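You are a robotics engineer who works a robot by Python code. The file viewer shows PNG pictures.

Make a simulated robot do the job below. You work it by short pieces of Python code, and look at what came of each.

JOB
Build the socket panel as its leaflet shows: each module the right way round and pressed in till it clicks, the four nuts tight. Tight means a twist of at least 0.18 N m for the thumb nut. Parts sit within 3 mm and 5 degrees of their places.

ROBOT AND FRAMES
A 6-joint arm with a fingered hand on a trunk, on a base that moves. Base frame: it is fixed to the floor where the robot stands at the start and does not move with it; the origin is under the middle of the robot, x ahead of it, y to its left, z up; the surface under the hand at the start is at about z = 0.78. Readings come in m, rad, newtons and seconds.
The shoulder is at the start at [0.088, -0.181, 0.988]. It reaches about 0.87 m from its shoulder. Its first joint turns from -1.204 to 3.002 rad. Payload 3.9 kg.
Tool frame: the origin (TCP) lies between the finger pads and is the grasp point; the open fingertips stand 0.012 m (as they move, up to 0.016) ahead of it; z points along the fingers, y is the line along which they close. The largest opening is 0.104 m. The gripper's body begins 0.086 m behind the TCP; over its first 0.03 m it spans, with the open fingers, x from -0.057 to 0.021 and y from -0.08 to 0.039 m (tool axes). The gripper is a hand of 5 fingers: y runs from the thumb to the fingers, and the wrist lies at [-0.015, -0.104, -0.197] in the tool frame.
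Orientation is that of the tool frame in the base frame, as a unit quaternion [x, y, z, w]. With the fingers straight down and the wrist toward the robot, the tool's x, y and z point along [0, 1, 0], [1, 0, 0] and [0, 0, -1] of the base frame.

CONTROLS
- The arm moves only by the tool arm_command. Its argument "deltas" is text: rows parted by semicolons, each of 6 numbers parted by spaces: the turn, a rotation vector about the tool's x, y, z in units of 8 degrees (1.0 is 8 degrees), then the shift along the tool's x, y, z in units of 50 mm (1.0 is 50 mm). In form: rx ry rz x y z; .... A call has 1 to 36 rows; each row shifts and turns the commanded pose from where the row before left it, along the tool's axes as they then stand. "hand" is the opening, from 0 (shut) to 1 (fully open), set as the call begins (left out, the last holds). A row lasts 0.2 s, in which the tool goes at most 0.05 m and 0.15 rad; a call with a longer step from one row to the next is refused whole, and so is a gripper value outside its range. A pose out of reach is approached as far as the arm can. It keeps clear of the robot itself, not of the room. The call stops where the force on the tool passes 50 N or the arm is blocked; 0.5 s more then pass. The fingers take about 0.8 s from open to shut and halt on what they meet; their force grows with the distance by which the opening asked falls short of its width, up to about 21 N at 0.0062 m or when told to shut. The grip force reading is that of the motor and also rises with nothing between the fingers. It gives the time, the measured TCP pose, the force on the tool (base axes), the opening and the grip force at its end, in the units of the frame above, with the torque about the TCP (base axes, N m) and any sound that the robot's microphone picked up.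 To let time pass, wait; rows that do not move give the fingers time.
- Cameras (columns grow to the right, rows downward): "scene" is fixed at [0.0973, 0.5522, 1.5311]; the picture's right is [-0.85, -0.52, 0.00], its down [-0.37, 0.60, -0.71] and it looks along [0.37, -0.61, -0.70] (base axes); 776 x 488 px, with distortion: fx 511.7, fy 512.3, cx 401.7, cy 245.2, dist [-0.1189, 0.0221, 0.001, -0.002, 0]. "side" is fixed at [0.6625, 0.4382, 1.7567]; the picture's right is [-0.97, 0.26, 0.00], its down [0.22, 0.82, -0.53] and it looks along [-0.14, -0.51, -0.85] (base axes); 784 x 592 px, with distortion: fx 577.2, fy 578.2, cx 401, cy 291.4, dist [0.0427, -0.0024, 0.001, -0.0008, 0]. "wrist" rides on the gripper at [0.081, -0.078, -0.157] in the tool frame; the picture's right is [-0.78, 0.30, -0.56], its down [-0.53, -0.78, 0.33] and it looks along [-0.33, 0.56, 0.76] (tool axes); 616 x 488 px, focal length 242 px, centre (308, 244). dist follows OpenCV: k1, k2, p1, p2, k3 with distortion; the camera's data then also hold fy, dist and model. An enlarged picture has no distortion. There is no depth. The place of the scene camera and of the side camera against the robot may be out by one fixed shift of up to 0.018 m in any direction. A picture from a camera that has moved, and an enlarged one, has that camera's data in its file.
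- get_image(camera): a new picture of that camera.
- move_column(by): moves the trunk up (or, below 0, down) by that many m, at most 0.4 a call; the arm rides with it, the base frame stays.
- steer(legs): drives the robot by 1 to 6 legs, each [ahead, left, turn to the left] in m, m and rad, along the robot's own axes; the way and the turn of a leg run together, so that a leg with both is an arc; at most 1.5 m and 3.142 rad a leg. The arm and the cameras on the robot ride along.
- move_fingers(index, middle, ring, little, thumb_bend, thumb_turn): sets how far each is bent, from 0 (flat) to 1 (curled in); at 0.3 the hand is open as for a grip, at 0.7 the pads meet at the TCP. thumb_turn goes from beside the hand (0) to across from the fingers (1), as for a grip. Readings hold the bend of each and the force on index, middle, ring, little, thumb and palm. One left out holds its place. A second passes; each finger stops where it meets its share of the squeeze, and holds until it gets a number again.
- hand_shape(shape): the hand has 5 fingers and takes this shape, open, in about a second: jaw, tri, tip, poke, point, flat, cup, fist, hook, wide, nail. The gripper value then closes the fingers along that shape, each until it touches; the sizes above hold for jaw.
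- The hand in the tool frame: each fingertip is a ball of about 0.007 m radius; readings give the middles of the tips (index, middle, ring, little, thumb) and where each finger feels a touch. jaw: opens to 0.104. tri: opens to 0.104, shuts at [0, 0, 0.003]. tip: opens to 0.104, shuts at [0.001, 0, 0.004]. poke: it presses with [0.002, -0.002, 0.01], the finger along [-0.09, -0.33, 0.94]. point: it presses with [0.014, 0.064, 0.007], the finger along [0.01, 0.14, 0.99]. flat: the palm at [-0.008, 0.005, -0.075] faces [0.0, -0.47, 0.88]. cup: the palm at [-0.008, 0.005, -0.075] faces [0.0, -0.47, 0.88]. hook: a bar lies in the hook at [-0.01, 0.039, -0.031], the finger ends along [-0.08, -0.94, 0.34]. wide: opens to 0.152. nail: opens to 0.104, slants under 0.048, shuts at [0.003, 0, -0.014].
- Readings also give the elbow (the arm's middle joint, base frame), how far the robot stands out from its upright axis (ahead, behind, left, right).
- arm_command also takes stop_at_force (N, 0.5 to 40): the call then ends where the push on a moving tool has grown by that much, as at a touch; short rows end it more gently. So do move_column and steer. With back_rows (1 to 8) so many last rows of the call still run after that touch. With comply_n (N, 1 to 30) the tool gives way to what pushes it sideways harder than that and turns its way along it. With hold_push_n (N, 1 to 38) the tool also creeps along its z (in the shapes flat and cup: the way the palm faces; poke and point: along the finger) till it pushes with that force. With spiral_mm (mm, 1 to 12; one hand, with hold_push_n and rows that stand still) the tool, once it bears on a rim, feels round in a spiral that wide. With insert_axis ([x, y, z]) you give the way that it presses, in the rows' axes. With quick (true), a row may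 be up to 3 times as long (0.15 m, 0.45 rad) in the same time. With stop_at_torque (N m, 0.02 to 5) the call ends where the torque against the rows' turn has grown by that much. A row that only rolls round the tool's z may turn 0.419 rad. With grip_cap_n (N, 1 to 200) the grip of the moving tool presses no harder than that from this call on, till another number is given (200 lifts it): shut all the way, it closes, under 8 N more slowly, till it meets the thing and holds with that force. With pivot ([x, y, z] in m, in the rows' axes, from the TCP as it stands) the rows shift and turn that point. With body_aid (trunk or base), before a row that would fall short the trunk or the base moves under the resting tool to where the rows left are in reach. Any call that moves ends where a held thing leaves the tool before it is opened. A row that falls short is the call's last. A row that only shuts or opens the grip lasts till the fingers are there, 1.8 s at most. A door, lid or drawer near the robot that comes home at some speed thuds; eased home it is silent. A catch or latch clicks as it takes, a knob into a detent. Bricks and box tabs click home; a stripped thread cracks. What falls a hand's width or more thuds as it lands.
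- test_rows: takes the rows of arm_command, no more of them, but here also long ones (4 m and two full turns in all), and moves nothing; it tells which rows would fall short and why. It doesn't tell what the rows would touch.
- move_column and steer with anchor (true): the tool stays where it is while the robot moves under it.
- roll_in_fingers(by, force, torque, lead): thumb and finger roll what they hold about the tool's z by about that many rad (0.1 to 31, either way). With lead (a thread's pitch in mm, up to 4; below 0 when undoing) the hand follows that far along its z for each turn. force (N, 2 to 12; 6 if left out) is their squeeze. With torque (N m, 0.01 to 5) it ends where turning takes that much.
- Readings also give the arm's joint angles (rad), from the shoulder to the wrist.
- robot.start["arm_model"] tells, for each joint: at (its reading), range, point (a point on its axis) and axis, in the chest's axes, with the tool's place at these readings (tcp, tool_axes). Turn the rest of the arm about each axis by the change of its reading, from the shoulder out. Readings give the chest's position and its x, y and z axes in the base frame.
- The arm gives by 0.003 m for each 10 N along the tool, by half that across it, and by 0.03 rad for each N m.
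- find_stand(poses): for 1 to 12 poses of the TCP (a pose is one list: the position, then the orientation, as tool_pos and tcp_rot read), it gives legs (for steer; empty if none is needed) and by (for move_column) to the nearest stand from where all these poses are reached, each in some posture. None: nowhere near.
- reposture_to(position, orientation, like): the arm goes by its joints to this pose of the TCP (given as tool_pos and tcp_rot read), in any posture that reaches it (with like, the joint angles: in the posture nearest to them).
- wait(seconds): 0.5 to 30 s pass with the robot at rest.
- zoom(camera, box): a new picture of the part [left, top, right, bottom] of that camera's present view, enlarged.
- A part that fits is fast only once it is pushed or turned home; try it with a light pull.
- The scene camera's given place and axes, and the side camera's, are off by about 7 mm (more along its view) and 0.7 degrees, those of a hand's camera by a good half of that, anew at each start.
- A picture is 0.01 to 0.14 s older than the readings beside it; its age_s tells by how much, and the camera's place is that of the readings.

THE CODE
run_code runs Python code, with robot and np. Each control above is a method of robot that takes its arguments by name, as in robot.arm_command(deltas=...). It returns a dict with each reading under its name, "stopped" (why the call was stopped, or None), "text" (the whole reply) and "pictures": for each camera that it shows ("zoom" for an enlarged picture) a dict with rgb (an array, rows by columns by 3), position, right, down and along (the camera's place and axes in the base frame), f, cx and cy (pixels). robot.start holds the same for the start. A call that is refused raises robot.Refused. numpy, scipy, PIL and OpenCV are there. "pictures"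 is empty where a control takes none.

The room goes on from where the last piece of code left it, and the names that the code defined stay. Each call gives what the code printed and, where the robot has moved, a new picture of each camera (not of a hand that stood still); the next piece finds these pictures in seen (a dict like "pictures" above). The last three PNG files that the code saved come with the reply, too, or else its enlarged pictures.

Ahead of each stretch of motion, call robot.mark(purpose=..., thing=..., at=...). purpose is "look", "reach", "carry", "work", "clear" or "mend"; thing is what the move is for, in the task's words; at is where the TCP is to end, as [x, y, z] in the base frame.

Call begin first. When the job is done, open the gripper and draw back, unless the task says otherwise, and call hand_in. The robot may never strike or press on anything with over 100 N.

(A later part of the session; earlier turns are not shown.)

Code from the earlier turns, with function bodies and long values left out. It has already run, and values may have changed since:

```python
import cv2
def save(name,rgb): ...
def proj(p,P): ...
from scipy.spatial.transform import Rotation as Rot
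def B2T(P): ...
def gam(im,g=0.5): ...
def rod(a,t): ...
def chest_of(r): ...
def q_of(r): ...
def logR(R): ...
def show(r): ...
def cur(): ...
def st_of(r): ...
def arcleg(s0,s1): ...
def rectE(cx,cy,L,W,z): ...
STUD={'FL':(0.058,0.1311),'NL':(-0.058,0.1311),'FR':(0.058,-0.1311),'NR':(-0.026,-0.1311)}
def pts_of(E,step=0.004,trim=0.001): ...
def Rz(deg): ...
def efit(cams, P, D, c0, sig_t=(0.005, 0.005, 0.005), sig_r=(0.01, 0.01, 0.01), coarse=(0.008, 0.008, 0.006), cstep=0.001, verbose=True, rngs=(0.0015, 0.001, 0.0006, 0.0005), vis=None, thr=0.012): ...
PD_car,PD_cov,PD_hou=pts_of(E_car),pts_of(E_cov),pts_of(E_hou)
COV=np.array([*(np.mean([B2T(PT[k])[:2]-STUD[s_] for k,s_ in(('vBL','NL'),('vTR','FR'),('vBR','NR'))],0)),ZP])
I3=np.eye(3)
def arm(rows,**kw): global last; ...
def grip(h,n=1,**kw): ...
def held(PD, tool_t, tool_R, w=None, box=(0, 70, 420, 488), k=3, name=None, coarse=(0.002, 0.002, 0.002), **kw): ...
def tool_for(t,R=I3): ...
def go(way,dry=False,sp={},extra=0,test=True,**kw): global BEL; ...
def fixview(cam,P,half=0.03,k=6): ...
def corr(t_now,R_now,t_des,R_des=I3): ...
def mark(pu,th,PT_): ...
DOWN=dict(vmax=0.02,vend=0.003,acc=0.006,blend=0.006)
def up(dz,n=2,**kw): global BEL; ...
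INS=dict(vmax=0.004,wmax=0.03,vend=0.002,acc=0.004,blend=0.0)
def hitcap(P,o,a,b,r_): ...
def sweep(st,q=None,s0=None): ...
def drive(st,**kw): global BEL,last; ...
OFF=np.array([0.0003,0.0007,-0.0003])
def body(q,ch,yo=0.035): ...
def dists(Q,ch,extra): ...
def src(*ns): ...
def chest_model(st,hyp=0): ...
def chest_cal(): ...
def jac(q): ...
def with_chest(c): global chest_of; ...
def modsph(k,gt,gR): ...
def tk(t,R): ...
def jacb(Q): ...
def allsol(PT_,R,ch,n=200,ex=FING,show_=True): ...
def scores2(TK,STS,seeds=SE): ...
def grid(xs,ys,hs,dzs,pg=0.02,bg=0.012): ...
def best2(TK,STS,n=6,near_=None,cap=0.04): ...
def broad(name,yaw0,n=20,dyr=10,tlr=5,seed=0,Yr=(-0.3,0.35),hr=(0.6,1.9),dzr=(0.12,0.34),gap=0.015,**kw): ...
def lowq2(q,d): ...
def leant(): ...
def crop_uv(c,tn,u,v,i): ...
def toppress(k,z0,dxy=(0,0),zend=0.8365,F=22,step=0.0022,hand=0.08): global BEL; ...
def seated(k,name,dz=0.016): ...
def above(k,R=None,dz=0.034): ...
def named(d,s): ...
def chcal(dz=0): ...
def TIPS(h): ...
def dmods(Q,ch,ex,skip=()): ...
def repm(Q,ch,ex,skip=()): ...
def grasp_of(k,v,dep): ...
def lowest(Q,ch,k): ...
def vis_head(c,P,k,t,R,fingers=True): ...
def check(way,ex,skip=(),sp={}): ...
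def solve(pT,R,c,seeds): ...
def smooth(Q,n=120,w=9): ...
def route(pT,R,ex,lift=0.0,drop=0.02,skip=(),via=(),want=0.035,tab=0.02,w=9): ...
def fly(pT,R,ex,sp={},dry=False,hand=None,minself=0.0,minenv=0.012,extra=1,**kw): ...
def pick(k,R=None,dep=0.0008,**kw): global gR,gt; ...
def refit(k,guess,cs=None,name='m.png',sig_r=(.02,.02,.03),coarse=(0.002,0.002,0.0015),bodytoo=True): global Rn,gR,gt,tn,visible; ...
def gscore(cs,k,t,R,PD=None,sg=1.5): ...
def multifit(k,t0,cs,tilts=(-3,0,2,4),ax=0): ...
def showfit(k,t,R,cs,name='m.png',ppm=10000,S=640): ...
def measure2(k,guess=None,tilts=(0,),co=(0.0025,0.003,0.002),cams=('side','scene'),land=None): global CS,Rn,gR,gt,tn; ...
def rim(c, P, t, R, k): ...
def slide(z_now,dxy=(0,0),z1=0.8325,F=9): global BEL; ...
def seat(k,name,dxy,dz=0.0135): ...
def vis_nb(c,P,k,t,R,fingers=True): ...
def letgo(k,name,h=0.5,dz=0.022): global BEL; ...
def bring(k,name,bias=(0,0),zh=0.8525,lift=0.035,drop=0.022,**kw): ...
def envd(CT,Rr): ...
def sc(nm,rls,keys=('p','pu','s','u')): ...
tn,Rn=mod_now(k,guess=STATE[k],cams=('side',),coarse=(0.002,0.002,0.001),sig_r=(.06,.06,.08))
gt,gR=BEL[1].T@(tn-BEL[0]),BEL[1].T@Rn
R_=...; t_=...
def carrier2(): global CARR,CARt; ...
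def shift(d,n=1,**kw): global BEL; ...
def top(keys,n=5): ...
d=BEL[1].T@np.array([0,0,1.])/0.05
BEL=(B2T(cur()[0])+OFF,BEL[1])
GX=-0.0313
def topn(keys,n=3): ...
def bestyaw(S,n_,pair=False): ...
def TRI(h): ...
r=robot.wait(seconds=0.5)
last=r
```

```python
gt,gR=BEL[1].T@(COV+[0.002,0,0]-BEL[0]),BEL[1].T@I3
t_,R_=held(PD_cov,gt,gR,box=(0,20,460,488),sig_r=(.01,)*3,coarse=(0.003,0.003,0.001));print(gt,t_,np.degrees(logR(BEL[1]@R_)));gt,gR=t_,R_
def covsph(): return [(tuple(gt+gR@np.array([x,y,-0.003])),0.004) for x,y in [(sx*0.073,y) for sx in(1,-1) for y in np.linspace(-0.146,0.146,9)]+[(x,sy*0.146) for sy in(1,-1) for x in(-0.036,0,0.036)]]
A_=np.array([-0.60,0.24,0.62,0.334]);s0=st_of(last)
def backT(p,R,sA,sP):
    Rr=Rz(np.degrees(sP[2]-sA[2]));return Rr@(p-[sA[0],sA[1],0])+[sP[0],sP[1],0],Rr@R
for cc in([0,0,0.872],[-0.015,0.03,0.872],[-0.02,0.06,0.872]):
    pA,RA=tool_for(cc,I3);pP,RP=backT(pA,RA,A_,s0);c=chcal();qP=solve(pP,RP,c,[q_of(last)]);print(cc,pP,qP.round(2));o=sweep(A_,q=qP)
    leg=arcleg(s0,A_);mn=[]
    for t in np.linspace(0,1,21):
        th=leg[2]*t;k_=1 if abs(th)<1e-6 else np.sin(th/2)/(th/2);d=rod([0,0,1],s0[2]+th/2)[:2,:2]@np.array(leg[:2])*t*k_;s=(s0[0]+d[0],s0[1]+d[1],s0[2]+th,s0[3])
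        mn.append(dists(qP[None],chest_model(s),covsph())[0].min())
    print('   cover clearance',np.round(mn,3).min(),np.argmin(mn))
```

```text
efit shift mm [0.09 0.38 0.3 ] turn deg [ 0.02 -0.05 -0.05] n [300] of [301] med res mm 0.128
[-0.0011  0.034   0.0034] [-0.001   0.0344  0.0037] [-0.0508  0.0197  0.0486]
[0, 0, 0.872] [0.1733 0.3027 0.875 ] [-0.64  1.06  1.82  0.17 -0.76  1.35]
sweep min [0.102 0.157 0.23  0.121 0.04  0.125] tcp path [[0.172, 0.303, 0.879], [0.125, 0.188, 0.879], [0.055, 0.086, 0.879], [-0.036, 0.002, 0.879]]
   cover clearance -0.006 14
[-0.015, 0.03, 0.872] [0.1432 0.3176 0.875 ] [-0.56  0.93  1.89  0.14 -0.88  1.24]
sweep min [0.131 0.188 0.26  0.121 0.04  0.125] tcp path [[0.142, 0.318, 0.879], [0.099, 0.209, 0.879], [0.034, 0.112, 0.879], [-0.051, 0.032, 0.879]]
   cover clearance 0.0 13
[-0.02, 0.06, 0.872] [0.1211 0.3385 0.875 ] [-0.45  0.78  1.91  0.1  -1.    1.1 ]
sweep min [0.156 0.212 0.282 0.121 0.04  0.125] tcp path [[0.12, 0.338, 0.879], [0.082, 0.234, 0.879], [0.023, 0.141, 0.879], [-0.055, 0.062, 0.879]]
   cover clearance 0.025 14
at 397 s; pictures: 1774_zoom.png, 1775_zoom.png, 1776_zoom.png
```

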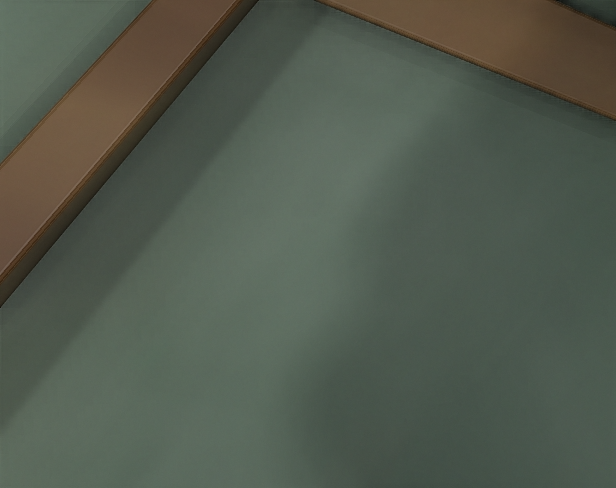

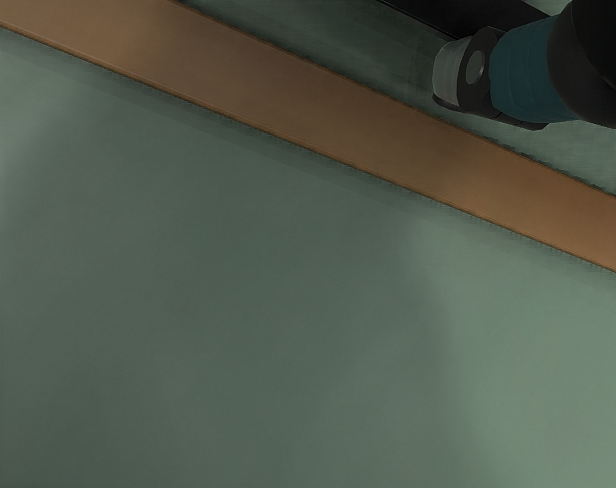

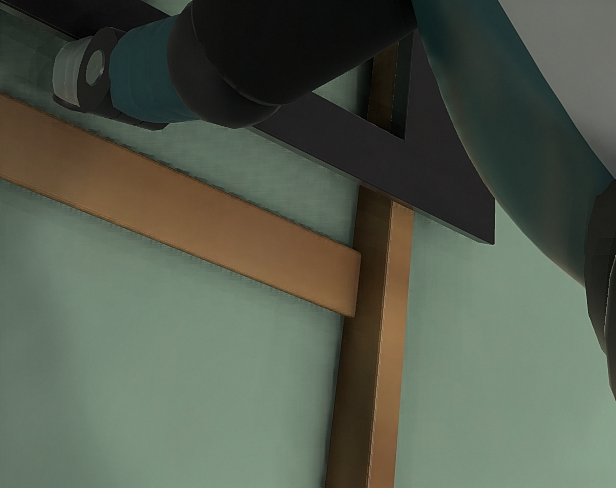

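```python
COV0=COV.copy();COV=None
pA,RA=tool_for([-0.015,0.10,0.872],I3);pP,RP=backT(pA,RA,A_,s0);print(pP,DOWN,INS);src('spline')
way=[(BEL[0]+[0,0,0.012],BEL[1]),(BEL[0]+[-0.008,0,0.04],BEL[1]),(pP,RP)];SPC=dict(vmax=0.028,wmax=0.09)
Q=check(way,TRI(0.83)+covsph(),sp=SPC);go(way,sp=SPC,dry=True);sweep(A_,q=Q[-1])
mn=[]
for t in np.linspace(0,1,21):
    th=leg[2]*t;k_=1 if abs(th)<1e-6 else np.sin(th/2)/(th/2);d=rod([0,0,1],s0[2]+th/2)[:2,:2]@np.array(leg[:2])*t*k_;s=(s0[0]+d[0],s0[1]+d[1],s0[2]+th,s0[3])
    mn.append(dists(Q[-1][None],chest_model(s),covsph())[0].min())
print(np.min(mn))
```

```text
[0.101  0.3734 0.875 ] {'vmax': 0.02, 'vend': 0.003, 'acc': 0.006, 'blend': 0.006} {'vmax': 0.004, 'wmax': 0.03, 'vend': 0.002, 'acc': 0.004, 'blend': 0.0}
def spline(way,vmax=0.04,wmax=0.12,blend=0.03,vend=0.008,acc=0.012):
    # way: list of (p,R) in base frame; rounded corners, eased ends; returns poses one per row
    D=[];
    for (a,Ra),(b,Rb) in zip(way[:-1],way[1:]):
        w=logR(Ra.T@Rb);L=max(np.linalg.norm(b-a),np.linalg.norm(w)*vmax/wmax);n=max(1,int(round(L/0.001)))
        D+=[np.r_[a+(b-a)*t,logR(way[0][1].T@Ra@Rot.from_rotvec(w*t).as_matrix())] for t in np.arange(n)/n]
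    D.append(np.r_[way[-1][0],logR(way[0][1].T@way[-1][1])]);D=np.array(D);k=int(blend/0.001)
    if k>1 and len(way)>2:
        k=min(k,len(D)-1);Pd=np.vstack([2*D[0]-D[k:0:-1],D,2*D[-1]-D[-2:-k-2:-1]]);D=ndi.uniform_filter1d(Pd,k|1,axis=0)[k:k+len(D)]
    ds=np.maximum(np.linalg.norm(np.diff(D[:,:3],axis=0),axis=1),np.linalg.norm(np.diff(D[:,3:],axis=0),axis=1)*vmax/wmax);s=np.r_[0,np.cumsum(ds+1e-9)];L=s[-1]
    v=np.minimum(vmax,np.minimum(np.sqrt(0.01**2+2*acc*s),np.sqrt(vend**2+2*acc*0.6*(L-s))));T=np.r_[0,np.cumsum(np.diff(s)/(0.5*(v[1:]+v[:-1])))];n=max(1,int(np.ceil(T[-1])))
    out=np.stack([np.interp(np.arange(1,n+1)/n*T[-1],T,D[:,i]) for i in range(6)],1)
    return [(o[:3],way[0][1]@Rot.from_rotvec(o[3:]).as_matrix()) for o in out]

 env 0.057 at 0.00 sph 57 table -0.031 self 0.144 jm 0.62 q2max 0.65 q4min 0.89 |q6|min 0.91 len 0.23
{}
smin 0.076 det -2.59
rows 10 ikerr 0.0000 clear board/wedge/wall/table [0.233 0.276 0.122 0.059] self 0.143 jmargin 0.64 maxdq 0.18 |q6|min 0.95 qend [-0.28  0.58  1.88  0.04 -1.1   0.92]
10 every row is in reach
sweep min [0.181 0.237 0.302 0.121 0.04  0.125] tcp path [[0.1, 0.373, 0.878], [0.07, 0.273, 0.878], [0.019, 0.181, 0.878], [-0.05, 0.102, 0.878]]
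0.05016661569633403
at 397 s; pictures: scene, wrist, side
```

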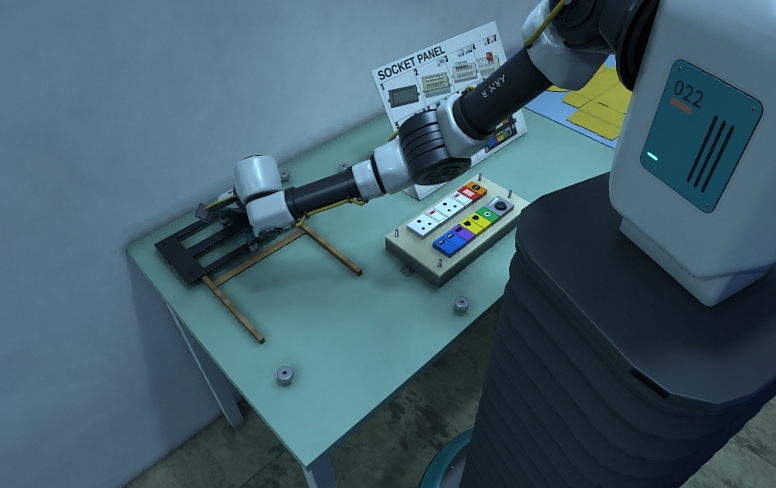

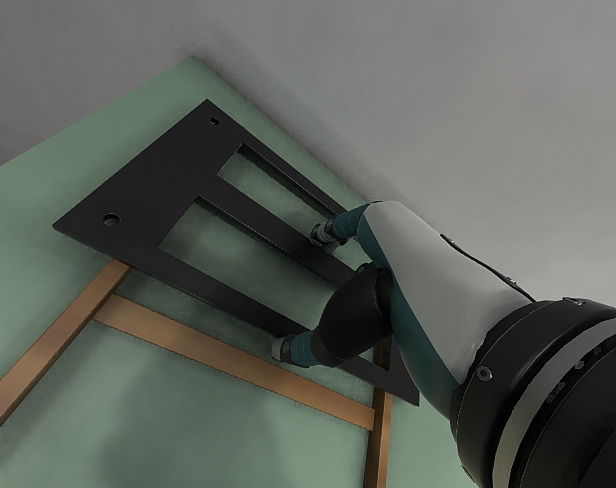

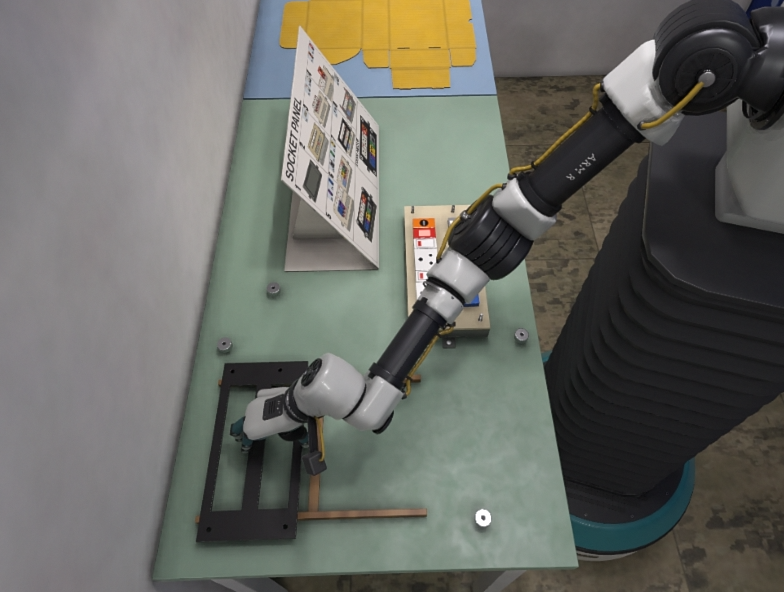

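```python
mark('carry','cover frame',[GX,0,0.842])
r=up(0.012,n=3);leant()
t_,R_=held(PD_cov,gt,gR,box=(0,20,460,488),sig_r=(.03,)*3,coarse=(0.001,0.001,0.003),rngs=(0.003,0.002,0.001,0.0006,0.0005),name='w.png');dR=np.degrees(logR(R_@gR.T));print(gt,t_,dR);
ok=np.linalg.norm(t_-gt)<0.0015 and np.abs(dR).max()<2 and last['finger forces'][4]>15;gt,gR=t_,R_
if ok:
    pA,RA=tool_for([-0.015,0.10,0.872],I3);pP,RP=backT(pA,RA,A_,s0)
    r=go([(BEL[0]+[-0.006,0,0.028],BEL[1]),(pP,RP)],sp=dict(vmax=0.024,wmax=0.075,acc=0.006,vend=0.005));leant()
    t_,R_=held(PD_cov,gt,gR,box=(0,20,460,488),sig_r=(.03,)*3,coarse=(0.001,0.001,0.002),name='w.png');print(t_,np.degrees(logR(R_@gR.T)));gt,gR=t_,R_
```

```text
t 398.4 stop None T [0.2983 0.346  0.8122] F [0.1, -1.0, -1.8] M [0.02, 0.06, 0.0] w 0.0827 ff [8.5, 11.9, 0.0, 0.1, 20.9, 0.0]
   touch : [[0.0076, 0.0447, 0.0011], [-0.0091, 0.0459, 0.0041], None, None, [-0.0002, -0.0408, 0.0034]]
   stops so far : 2
['stops so far: 2']
efit shift mm [-0.22  0.26  0.03] turn deg [-0.12  1.34  0.43] n [301] of [301] med res mm 0.128
[-0.001   0.0344  0.0037] [-0.0012  0.0346  0.0038] [-0.1214  1.3351  0.4268]
rows 13 ikerr 0.0000 clear board/wedge/wall/table [0.233 0.277 0.123 0.067] self 0.139 jmargin 0.64 maxdq 0.13 |q6|min 0.99 qend [-0.27  0.57  1.88  0.02 -1.13  0.9 ]
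t 402.0 stop None T [0.1002 0.3708 0.8755] F [-0.1, 0.6, -1.1] M [0.0, 0.05, 0.0] w 0.0833 ff [7.5, 11.2, 0.1, 0.0, 19.0, 0.0]
   touch : [[0.0077, 0.0458, 0.0022], [-0.0087, 0.0471, 0.0042], None, None, [-0.0006, -0.0413, 0.0029]]
   stops so far : 2
   read-bel mm [-0.1 -1.1  0.5] deg [ 0.01  0.03 -0.02]
['stops so far: 2']
efit shift mm [-0.11  0.01  0.57] turn deg [ 0.18 -0.99 -0.19] n [298] of [302] med res mm 0.110
[-0.0013  0.0346  0.0043] [ 0.1831 -0.9903 -0.193 ]
at 402 s; pictures: scene, wrist, side, w.png
```

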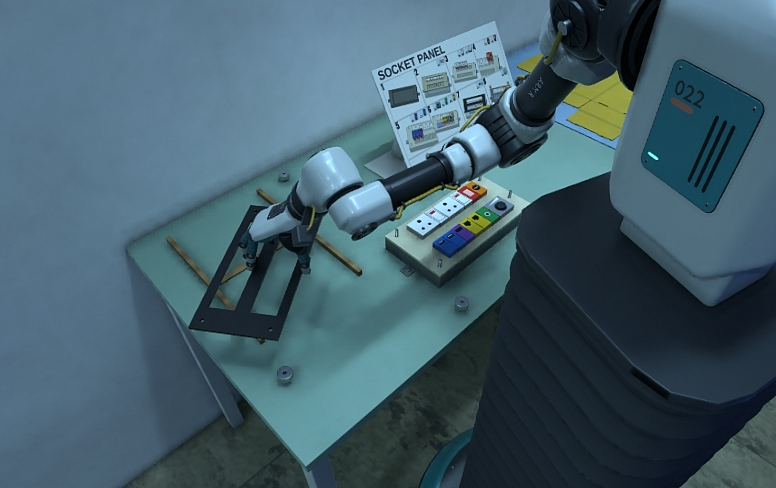

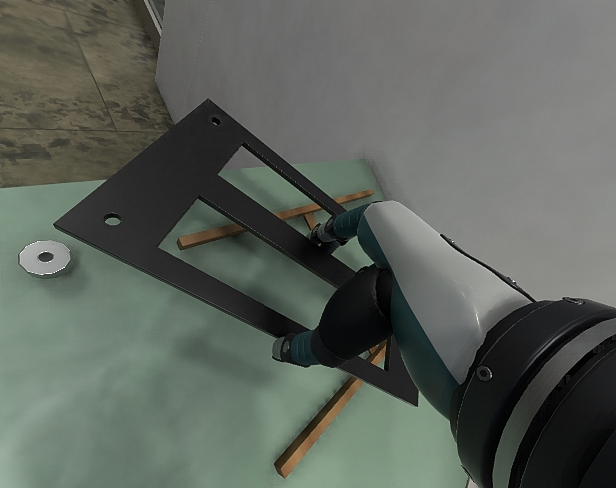

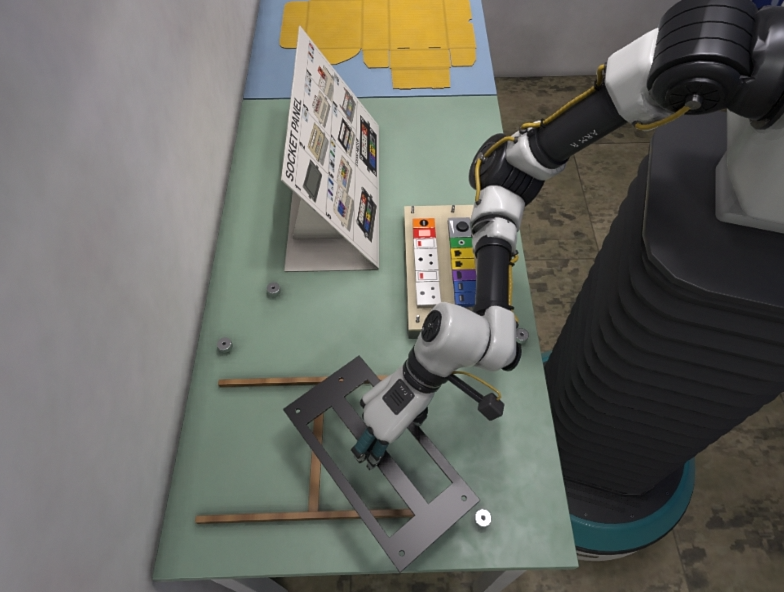

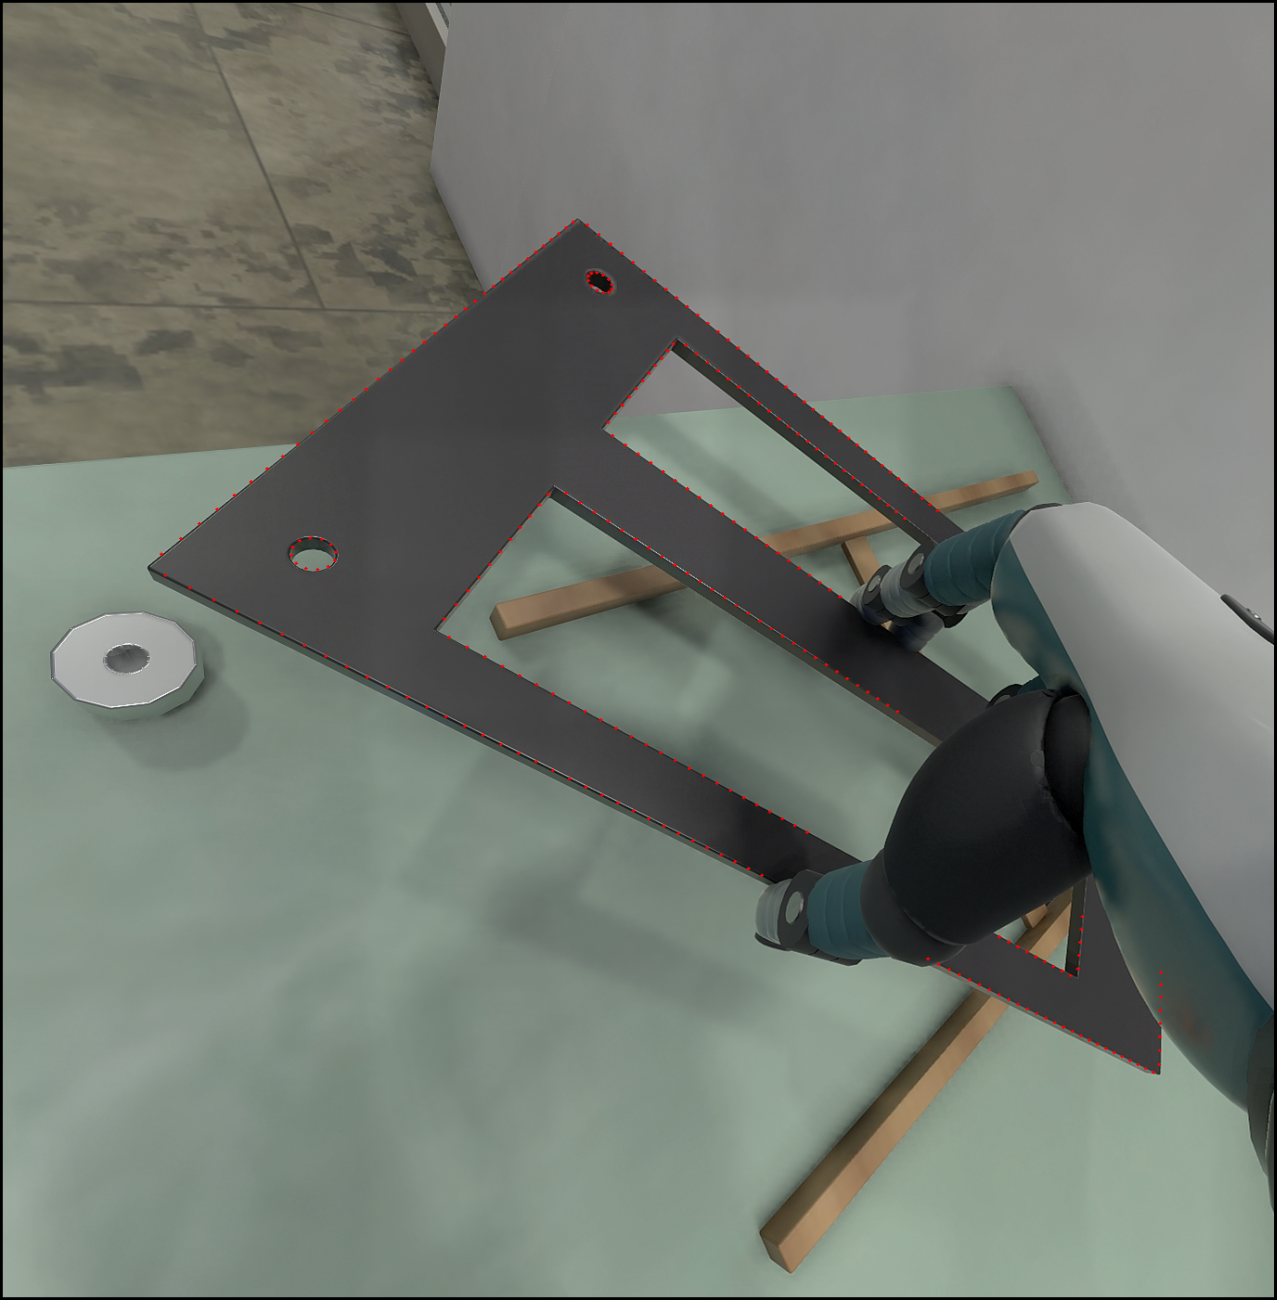

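```python
r=drive(tuple(A_));leant();print(last['finger forces'],last['touch'])
t_,R_=held(PD_cov,gt,gR,box=(0,20,460,488),sig_r=(.03,)*3,coarse=(0.001,0.001,0.002),name='w.png');print(t_,np.degrees(logR(R_@gR.T)));gt,gR=t_,R_
print(BEL[0]+BEL[1]@gt,np.degrees(logR(BEL[1]@gR)))
```

```text
sweep min [0.181 0.237 0.302 0.12  0.04  0.125] tcp path [[0.1, 0.372, 0.878], [0.07, 0.272, 0.878], [0.019, 0.18, 0.878], [-0.05, 0.101, 0.878]]
t 404.2 stop None T [-0.0508  0.0999  0.8735] F [0.6, -0.8, -2.2] M [0.01, 0.06, 0.01] w 0.0805 ff [8.5, 11.4, 0.0, 0.0, 20.2, 0.1]
stance [-0.6068  0.2424  0.6249  0.334 ]
['stops so far: 2']
[8.5, 11.4, 0.0, 0.0, 20.2, 0.1] [[0.0077, 0.0461, 0.0012], [-0.0098, 0.0465, 0.0041], None, None, [0.0005, -0.0407, 0.0027]]
efit shift mm [ 0.28  0.24 -0.25] turn deg [0.02 0.66 0.2 ] n [299] of [301] med res mm 0.122
[-0.001   0.0349  0.0041] [0.025  0.657  0.2023]
[-0.0154  0.1005  0.8702] [-0.2     0.2172  0.3776]
at 404 s; pictures: scene, wrist, side, w.png
```

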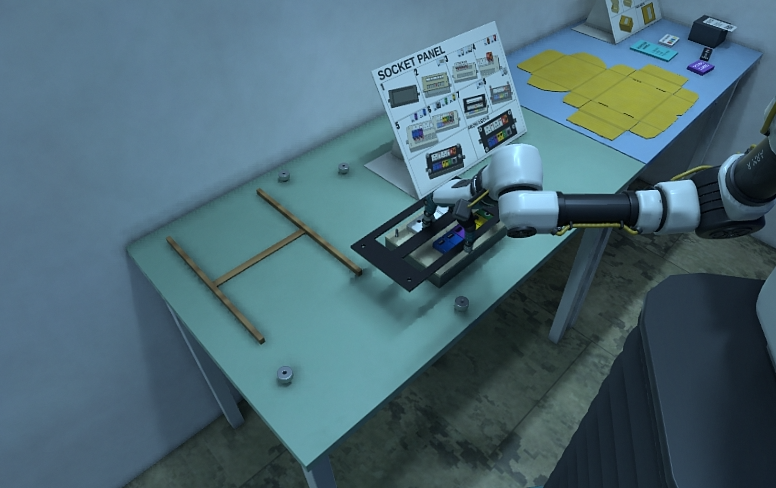

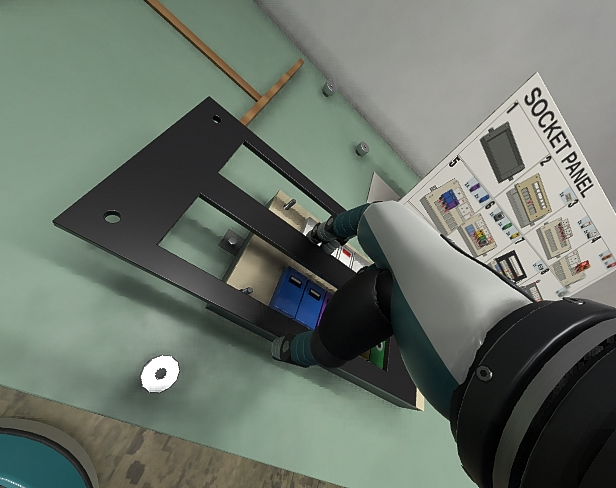

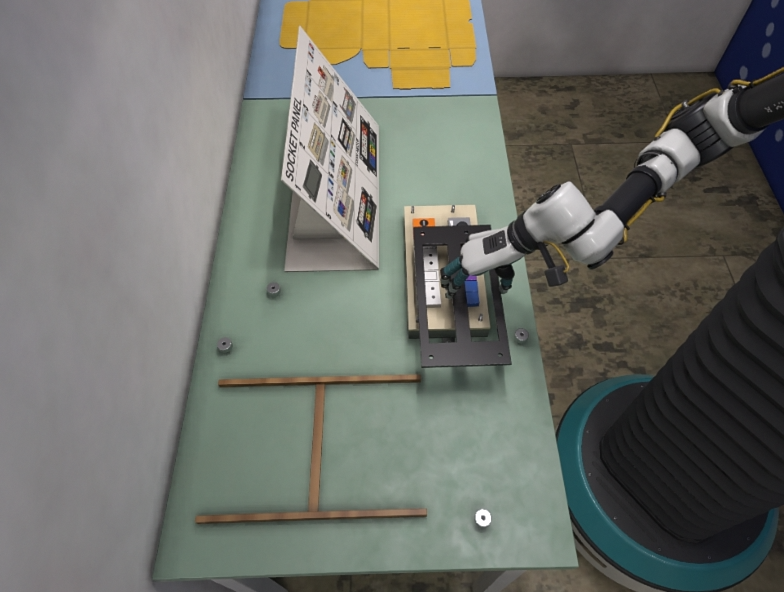

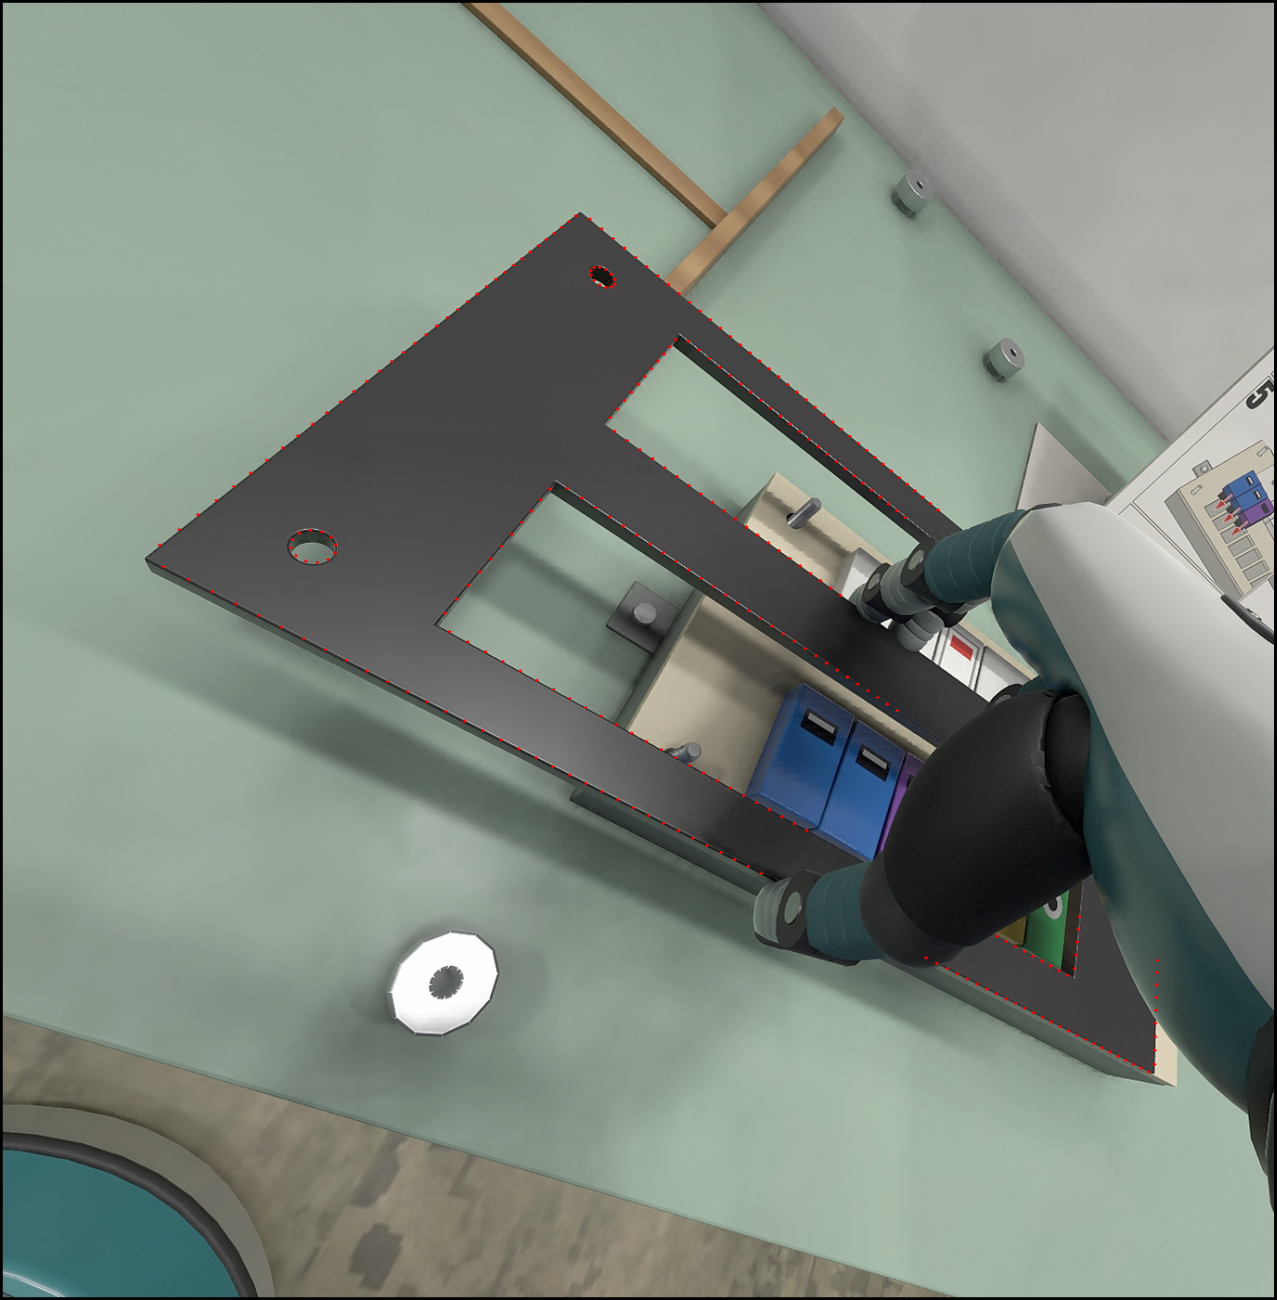

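```python
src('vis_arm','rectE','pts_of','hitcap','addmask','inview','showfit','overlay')
print(PD_cov[0].shape,np.unique(np.round(np.abs(PD_cov[0][np.abs(PD_cov[1][:,1])>0.999][:,0]),4))[:20],np.unique(np.round(np.abs(PD_cov[0][np.abs(PD_cov[1][:,0])>0.999][:,1]),4))[:20])
```

```text
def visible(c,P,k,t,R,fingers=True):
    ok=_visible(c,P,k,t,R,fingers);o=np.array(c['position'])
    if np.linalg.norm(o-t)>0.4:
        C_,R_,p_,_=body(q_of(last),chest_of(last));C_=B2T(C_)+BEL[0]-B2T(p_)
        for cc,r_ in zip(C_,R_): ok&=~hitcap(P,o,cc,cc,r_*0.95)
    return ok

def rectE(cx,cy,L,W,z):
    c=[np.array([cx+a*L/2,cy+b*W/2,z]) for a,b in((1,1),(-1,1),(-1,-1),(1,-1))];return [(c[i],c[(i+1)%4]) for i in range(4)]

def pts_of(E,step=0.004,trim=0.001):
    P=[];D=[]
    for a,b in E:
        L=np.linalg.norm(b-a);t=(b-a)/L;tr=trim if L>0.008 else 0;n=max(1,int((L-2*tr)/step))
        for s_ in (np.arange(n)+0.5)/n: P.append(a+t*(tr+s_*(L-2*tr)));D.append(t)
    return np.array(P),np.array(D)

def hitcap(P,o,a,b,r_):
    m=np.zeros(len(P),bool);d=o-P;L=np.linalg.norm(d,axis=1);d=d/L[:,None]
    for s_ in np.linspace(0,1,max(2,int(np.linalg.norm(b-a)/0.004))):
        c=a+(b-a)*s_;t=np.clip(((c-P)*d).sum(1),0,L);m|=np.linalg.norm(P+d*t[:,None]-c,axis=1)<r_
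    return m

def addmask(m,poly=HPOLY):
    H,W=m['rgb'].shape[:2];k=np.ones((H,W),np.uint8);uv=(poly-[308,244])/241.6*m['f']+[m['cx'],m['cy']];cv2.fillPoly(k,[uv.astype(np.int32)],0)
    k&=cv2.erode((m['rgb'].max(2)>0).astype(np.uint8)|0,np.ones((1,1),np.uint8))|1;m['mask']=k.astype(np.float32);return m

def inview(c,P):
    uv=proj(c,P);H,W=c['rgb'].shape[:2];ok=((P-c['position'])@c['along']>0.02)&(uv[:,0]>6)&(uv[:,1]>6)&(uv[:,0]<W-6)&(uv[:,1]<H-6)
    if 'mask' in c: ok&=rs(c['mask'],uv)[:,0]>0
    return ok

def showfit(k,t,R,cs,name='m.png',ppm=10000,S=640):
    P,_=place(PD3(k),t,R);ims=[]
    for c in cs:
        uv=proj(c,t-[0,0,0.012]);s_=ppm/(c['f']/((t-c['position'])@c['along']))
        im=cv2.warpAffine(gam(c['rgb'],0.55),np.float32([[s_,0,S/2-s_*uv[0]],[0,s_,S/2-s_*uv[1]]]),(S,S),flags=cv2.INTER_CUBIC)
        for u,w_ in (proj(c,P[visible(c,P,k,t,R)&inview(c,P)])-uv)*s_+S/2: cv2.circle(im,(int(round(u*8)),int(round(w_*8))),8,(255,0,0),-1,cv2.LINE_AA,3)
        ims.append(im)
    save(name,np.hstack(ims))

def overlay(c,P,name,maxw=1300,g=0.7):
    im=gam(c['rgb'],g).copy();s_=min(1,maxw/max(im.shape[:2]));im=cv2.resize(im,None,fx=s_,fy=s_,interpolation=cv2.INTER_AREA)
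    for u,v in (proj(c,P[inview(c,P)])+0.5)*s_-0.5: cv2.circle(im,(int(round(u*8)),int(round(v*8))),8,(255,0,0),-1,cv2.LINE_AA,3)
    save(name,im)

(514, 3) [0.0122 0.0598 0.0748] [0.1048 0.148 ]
at 404 s; pictures: none, as the robot has not moved
```

```python
def covedges():
    P=[];D=[];N=[]
    for cx_,L,W,sg in((0,0.1497,0.296,1),(0.036,0.0476,0.2095,-1),(-0.036,0.0476,0.2095,-1)):
        for a,b in rectE(cx_,0,L,W,0):
            p,d=pts_of([(a,b)],step=0.004,trim=0.006);n=(a+b)/2-[cx_,0,0];n=sg*n/np.linalg.norm(n);P+=list(p);D+=list(d);N+=[n]*len(p)
    return np.array(P),np.array(D),np.array(N)
CE=covedges();THK=0.006
def armvis(c,P):
    o=np.array(c['position']);ok=np.ones(len(P),bool)
    if np.linalg.norm(o-BEL[0])>0.4:
        C_,R_,p_,_=body(q_of(last),chest_of(last));C_=B2T(C_)+BEL[0]-B2T(p_)
        for cc,r_ in zip(C_,R_): ok&=~hitcap(P,o,cc,cc,r_*1.1)
    for i in(0,1,4):
        tp=np.array(last['fingertips'][i])
        if tp[2]>-0.02: ok&=~hitcap(P,o,BEL[0]+BEL[1]@tp,BEL[0]+BEL[1]@(tp*[1,0.9,0]+[0,0,-0.05]),0.013)
    return ok
def cov_now(guess=None,coarse=(0.003,0.003,0.003),wrist=False,name='m.png',hl=0.012):
    global tn,Rn,gt,gR,CV
    t,R=(BEL[0]+BEL[1]@gt,BEL[1]@gR) if guess is None else guess
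    cor=np.array([[x,y,0] for x in(-.075,.075) for y in(-.148,.148)])@R.T+t;CV=[fixview(c,cor,0.012) for c in('side','scene')]
    for co,rn in((coarse,(0.0012,0.0008)),(None,(0.0006,0.0005,0.0004))):
        P0,D,N=CE[0]@R.T+t,CE[1]@R.T,CE[2]@R.T;P=np.vstack([P0,P0-THK*R[:,2]]);D=np.vstack([D,D]);vis=[]
        for c in CV:
            f_=((c['position']-P0)*N).sum(1)>0;vis.append(np.r_[~f_,f_]&armvis(c,P))
        v=efit(CV,P,D,t,coarse=co,cstep=0.001,sig_t=(.004,)*3,sig_r=(.03,)*3,rngs=rn,vis=vis,verbose=co is None);t,R=t+v[:3],Rot.from_rotvec(v[3:]).as_matrix()@R
    tn,Rn=t,R;print('cover',(t*1000).round(2),'deg',np.degrees(logR(R)).round(2))
    for q,s in STUD.items(): print('  ',q,'hole bottom - stud top mm',((t+R@[*s,-THK]-[*s,0.8337])*1000).round(2))
    rows=[]
    for c in CV:
        ims=[]
        for q,s in STUD.items():
            ctr=t+R@[*s,0];uv=proj(c,ctr-[0,0,0.004]);s_=8500/(c['f']/((ctr-c['position'])@c['along']));S=380
            im=cv2.warpAffine(gam(c['rgb'],0.55),np.float32([[s_,0,S/2-s_*uv[0]],[0,s_,S/2-s_*uv[1]]]),(S,S),flags=cv2.INTER_CUBIC)
            a=np.linspace(0,2*np.pi,16,endpoint=False);ci=np.c_[np.cos(a),np.sin(a),0*a];Pq=np.vstack([CE[0]@R.T+t,(CE[0]-[0,0,THK])@R.T+t])
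            for pts,col in((ctr+0.0037*ci@R.T,(255,0,0)),(np.array([*s,0.8337])+0.0018*ci[::2],(0,255,0)),(Pq[np.r_[~(f_:=((c['position']-Pq[:len(CE[0])])*(CE[2]@R.T)).sum(1)>0),f_]],(255,0,0))):
                for u,w_ in (proj(c,pts)-uv)*s_+S/2: cv2.circle(im,(int(round(u*8)),int(round(w_*8))),8,col,-1,cv2.LINE_AA,3)
            ims.append(im)
        rows.append(np.hstack(ims))
    save(name,np.vstack(rows));return t,R
cov_now();print(BEL[0]+BEL[1]@gt,np.degrees(logR(BEL[1]@gR)))
```

```text
efit shift mm [ 0.   -0.01 -0.  ] turn deg [-0.01 -0.01 -0.  ] n [333, 274] of [342, 274] med res mm 0.099
cover [-16.12 100.86 871.54] deg [-0.08  0.24  0.54]
   FL hole bottom - stud top mm [-17.39 101.39  31.41]
   NL hole bottom - stud top mm [-17.38 100.29  31.9 ]
   FR hole bottom - stud top mm [-14.91 101.4   31.78]
   NR hole bottom - stud top mm [-14.9  100.61  32.13]
[-0.0154  0.1005  0.8702] [-0.2     0.2172  0.3776]
at 404 s; pictures: m.png
```

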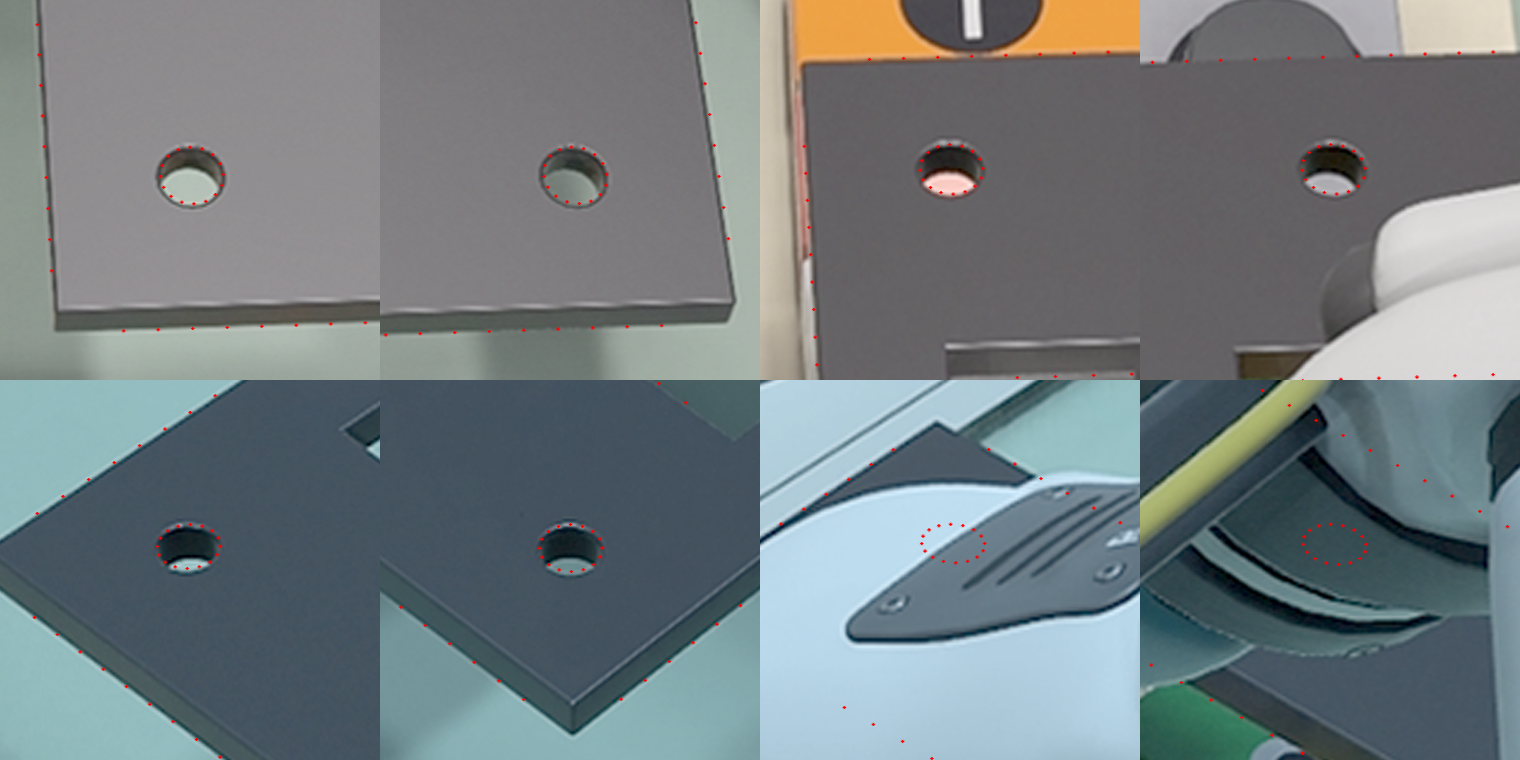

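```python
gt,gR=BEL[1].T@(tn-BEL[0]),BEL[1].T@Rn;TG=np.array([0.0002,0.0002,0])
way=[tool_for(TG+[0,0.006,0.860],I3),tool_for(TG+[0,0,0.8438],I3)];SPC=dict(vmax=0.022,wmax=0.06,acc=0.006,vend=0.003,blend=0.015)
check(way,TRI(0.83)+covsph(),sp=SPC)
r=go(way,sp=SPC,extra=1);leant();cov_now()
```

```text
env 0.070 at 0.97 sph 52 table -0.004 self 0.142 jm 0.62 q2max 0.92 q4min 1.73 |q6|min 0.78 len 0.11
{'sockA': (0.015, 0.97), 'sockB': (0.003, 0.97), 'sw1': (0.011, 0.97), 'sw2': (0.012, 0.97), 'red': (0.015, 0.97), 'orange': (0.016, 0.97), 'blue1': (0.016, 0.97), 'blue2': (0.016, 0.97), 'purple': (0.016, 0.97), 'yel1': (0.016, 0.97), 'yel2': (0.016, 0.97), 'green': (0.016, 0.97), 'dim': (0.016, 0.97)}
smin 0.063 det -1.61
rows 8 ikerr 0.0000 clear board/wedge/wall/table [0.148 0.169 0.453 0.088] self 0.151 jmargin 0.65 maxdq 0.08 |q6|min 0.77 qend [-0.49  0.86  1.7   0.15 -0.77  1.12]
t 406.2 stop None T [-0.037  -0.0003  0.847 ] F [0.1, 0.2, -1.7] M [-0.01, 0.05, 0.0] w 0.0805 ff [8.6, 11.5, 0.1, 0.1, 20.2, 0.0]
   touch : [[0.0086, 0.0468, 0.0019], [-0.009, 0.0458, 0.0038], None, None, [0.0003, -0.0413, 0.0028]]
   stops so far : 2
   read-bel mm [-2.5  0.2  1.4] deg [-0.31  0.13  0.13]
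['stops so far: 2']
efit shift mm [-0.   -0.    0.01] turn deg [-0.  0. -0.] n [334, 296] of [335, 297] med res mm 0.089
cover [ -2.51   0.42 844.09] deg [-0.49  0.03  0.14]
   FL hole bottom - stud top mm [-2.84  0.51  3.23]
   NL hole bottom - stud top mm [-2.84  0.22  3.29]
   FR hole bottom - stud top mm [-2.19  0.52  5.49]
   NR hole bottom - stud top mm [-2.19  0.31  5.53]
at 406 s; pictures: scene, wrist, side, m.png
```

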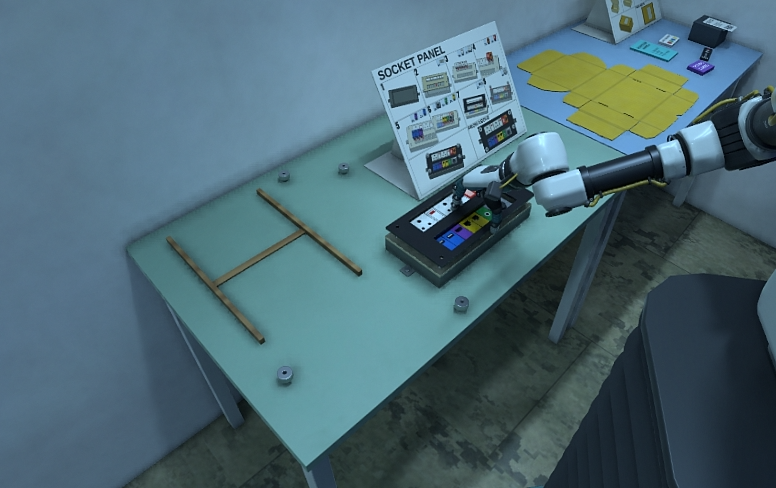

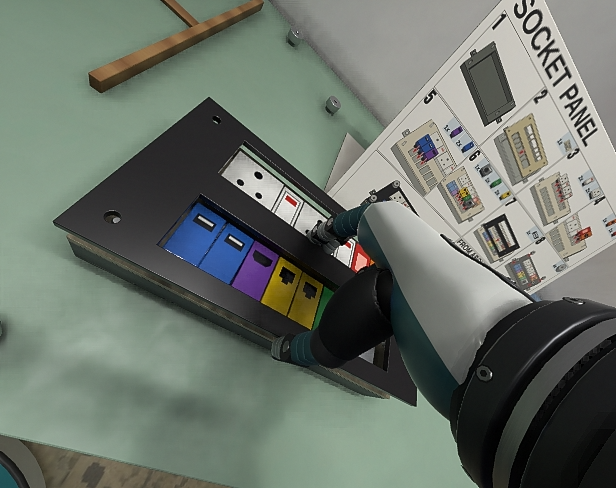

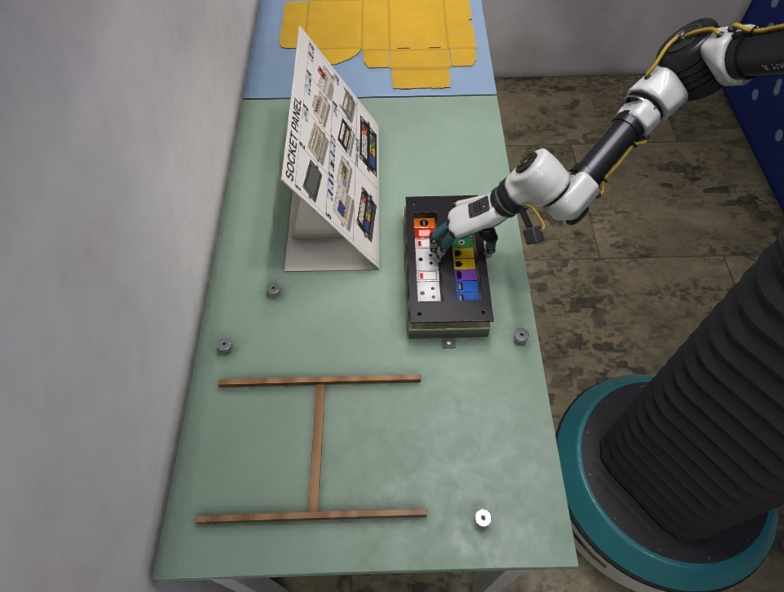

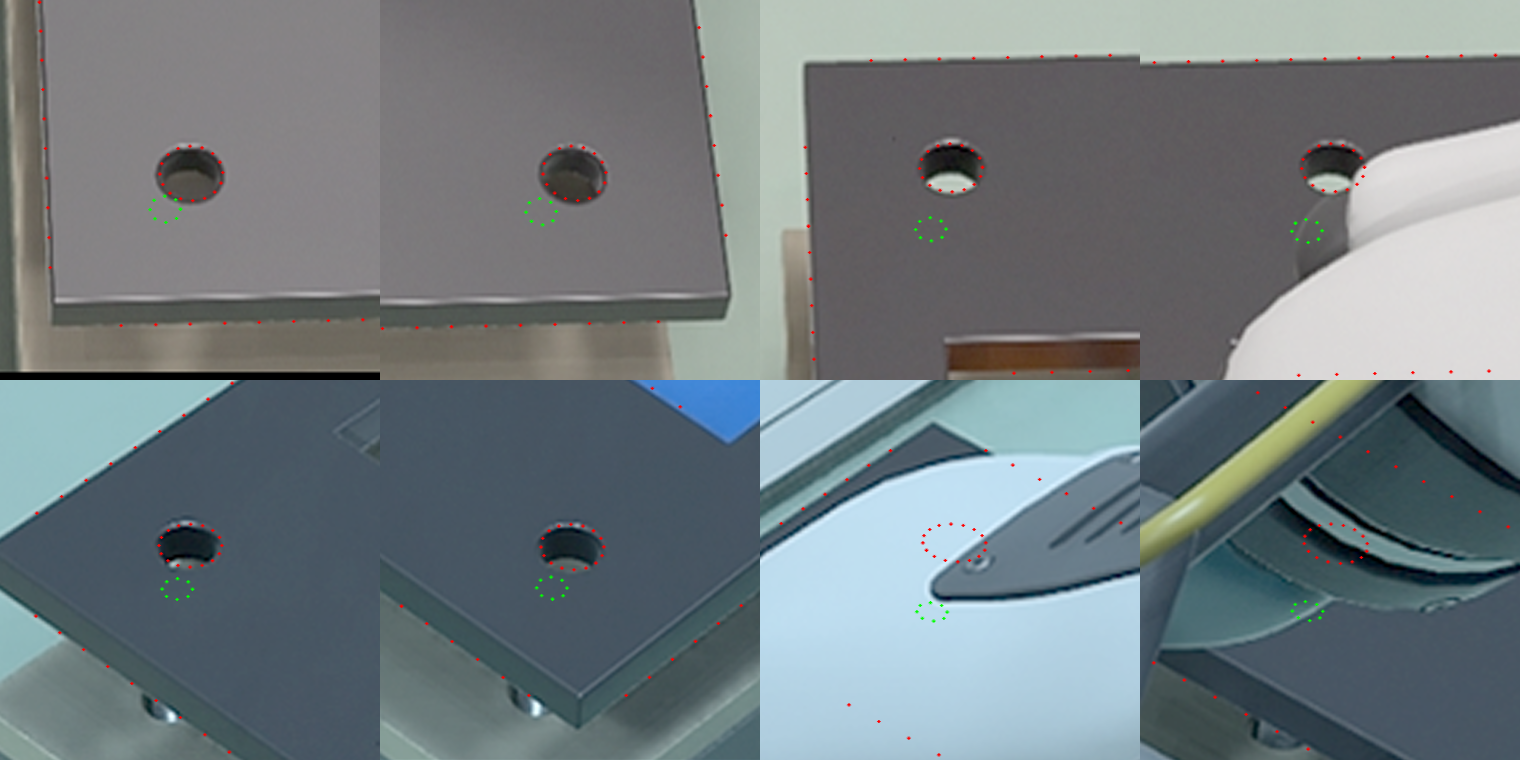

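```python
r=go([corr(tn,Rn,TG+[-0.0004,0,0.8420],I3)],sp=INS,stop_at_force=4,extra=1);leant();gt,gR=gt,gR
cov_now(guess=(TG+[0,0,0.842],I3))
```

```text
rows 1 ikerr 0.0000 clear board/wedge/wall/table [0.145 0.166 0.451 0.086] self 0.195 jmargin 0.68 maxdq 0.00 |q6|min 0.76 qend [-0.47  0.86  1.69  0.16 -0.76  1.11]
t 406.8 stop None T [-0.0342  0.0007  0.8449] F [-0.5, -0.1, -0.7] M [0.01, 0.05, 0.0] w 0.0805 ff [8.6, 11.5, 0.0, 0.1, 20.3, 0.0]
   touch : [[0.0087, 0.0463, 0.0024], [-0.0083, 0.046, 0.0047], None, None, [-0.0003, -0.041, 0.0036]]
   stops so far : 2
   read-bel mm [-2.   1.3  1.4] deg [-0.19 -0.18  0.28]
['stops so far: 2']
efit shift mm [-0.02  0.    0.  ] turn deg [-0.    0.01 -0.01] n [323, 301] of [334, 302] med res mm 0.113
cover [  1.34   1.24 842.65] deg [ 0.08 -0.29  0.16]
   FL hole bottom - stud top mm [1.01 1.41 3.43]
   NL hole bottom - stud top mm [1.01 1.09 2.85]
   FR hole bottom - stud top mm [1.73 1.41 3.05]
   NR hole bottom - stud top mm [1.73 1.18 2.62]
at 407 s; pictures: scene, wrist, side, m.png
```

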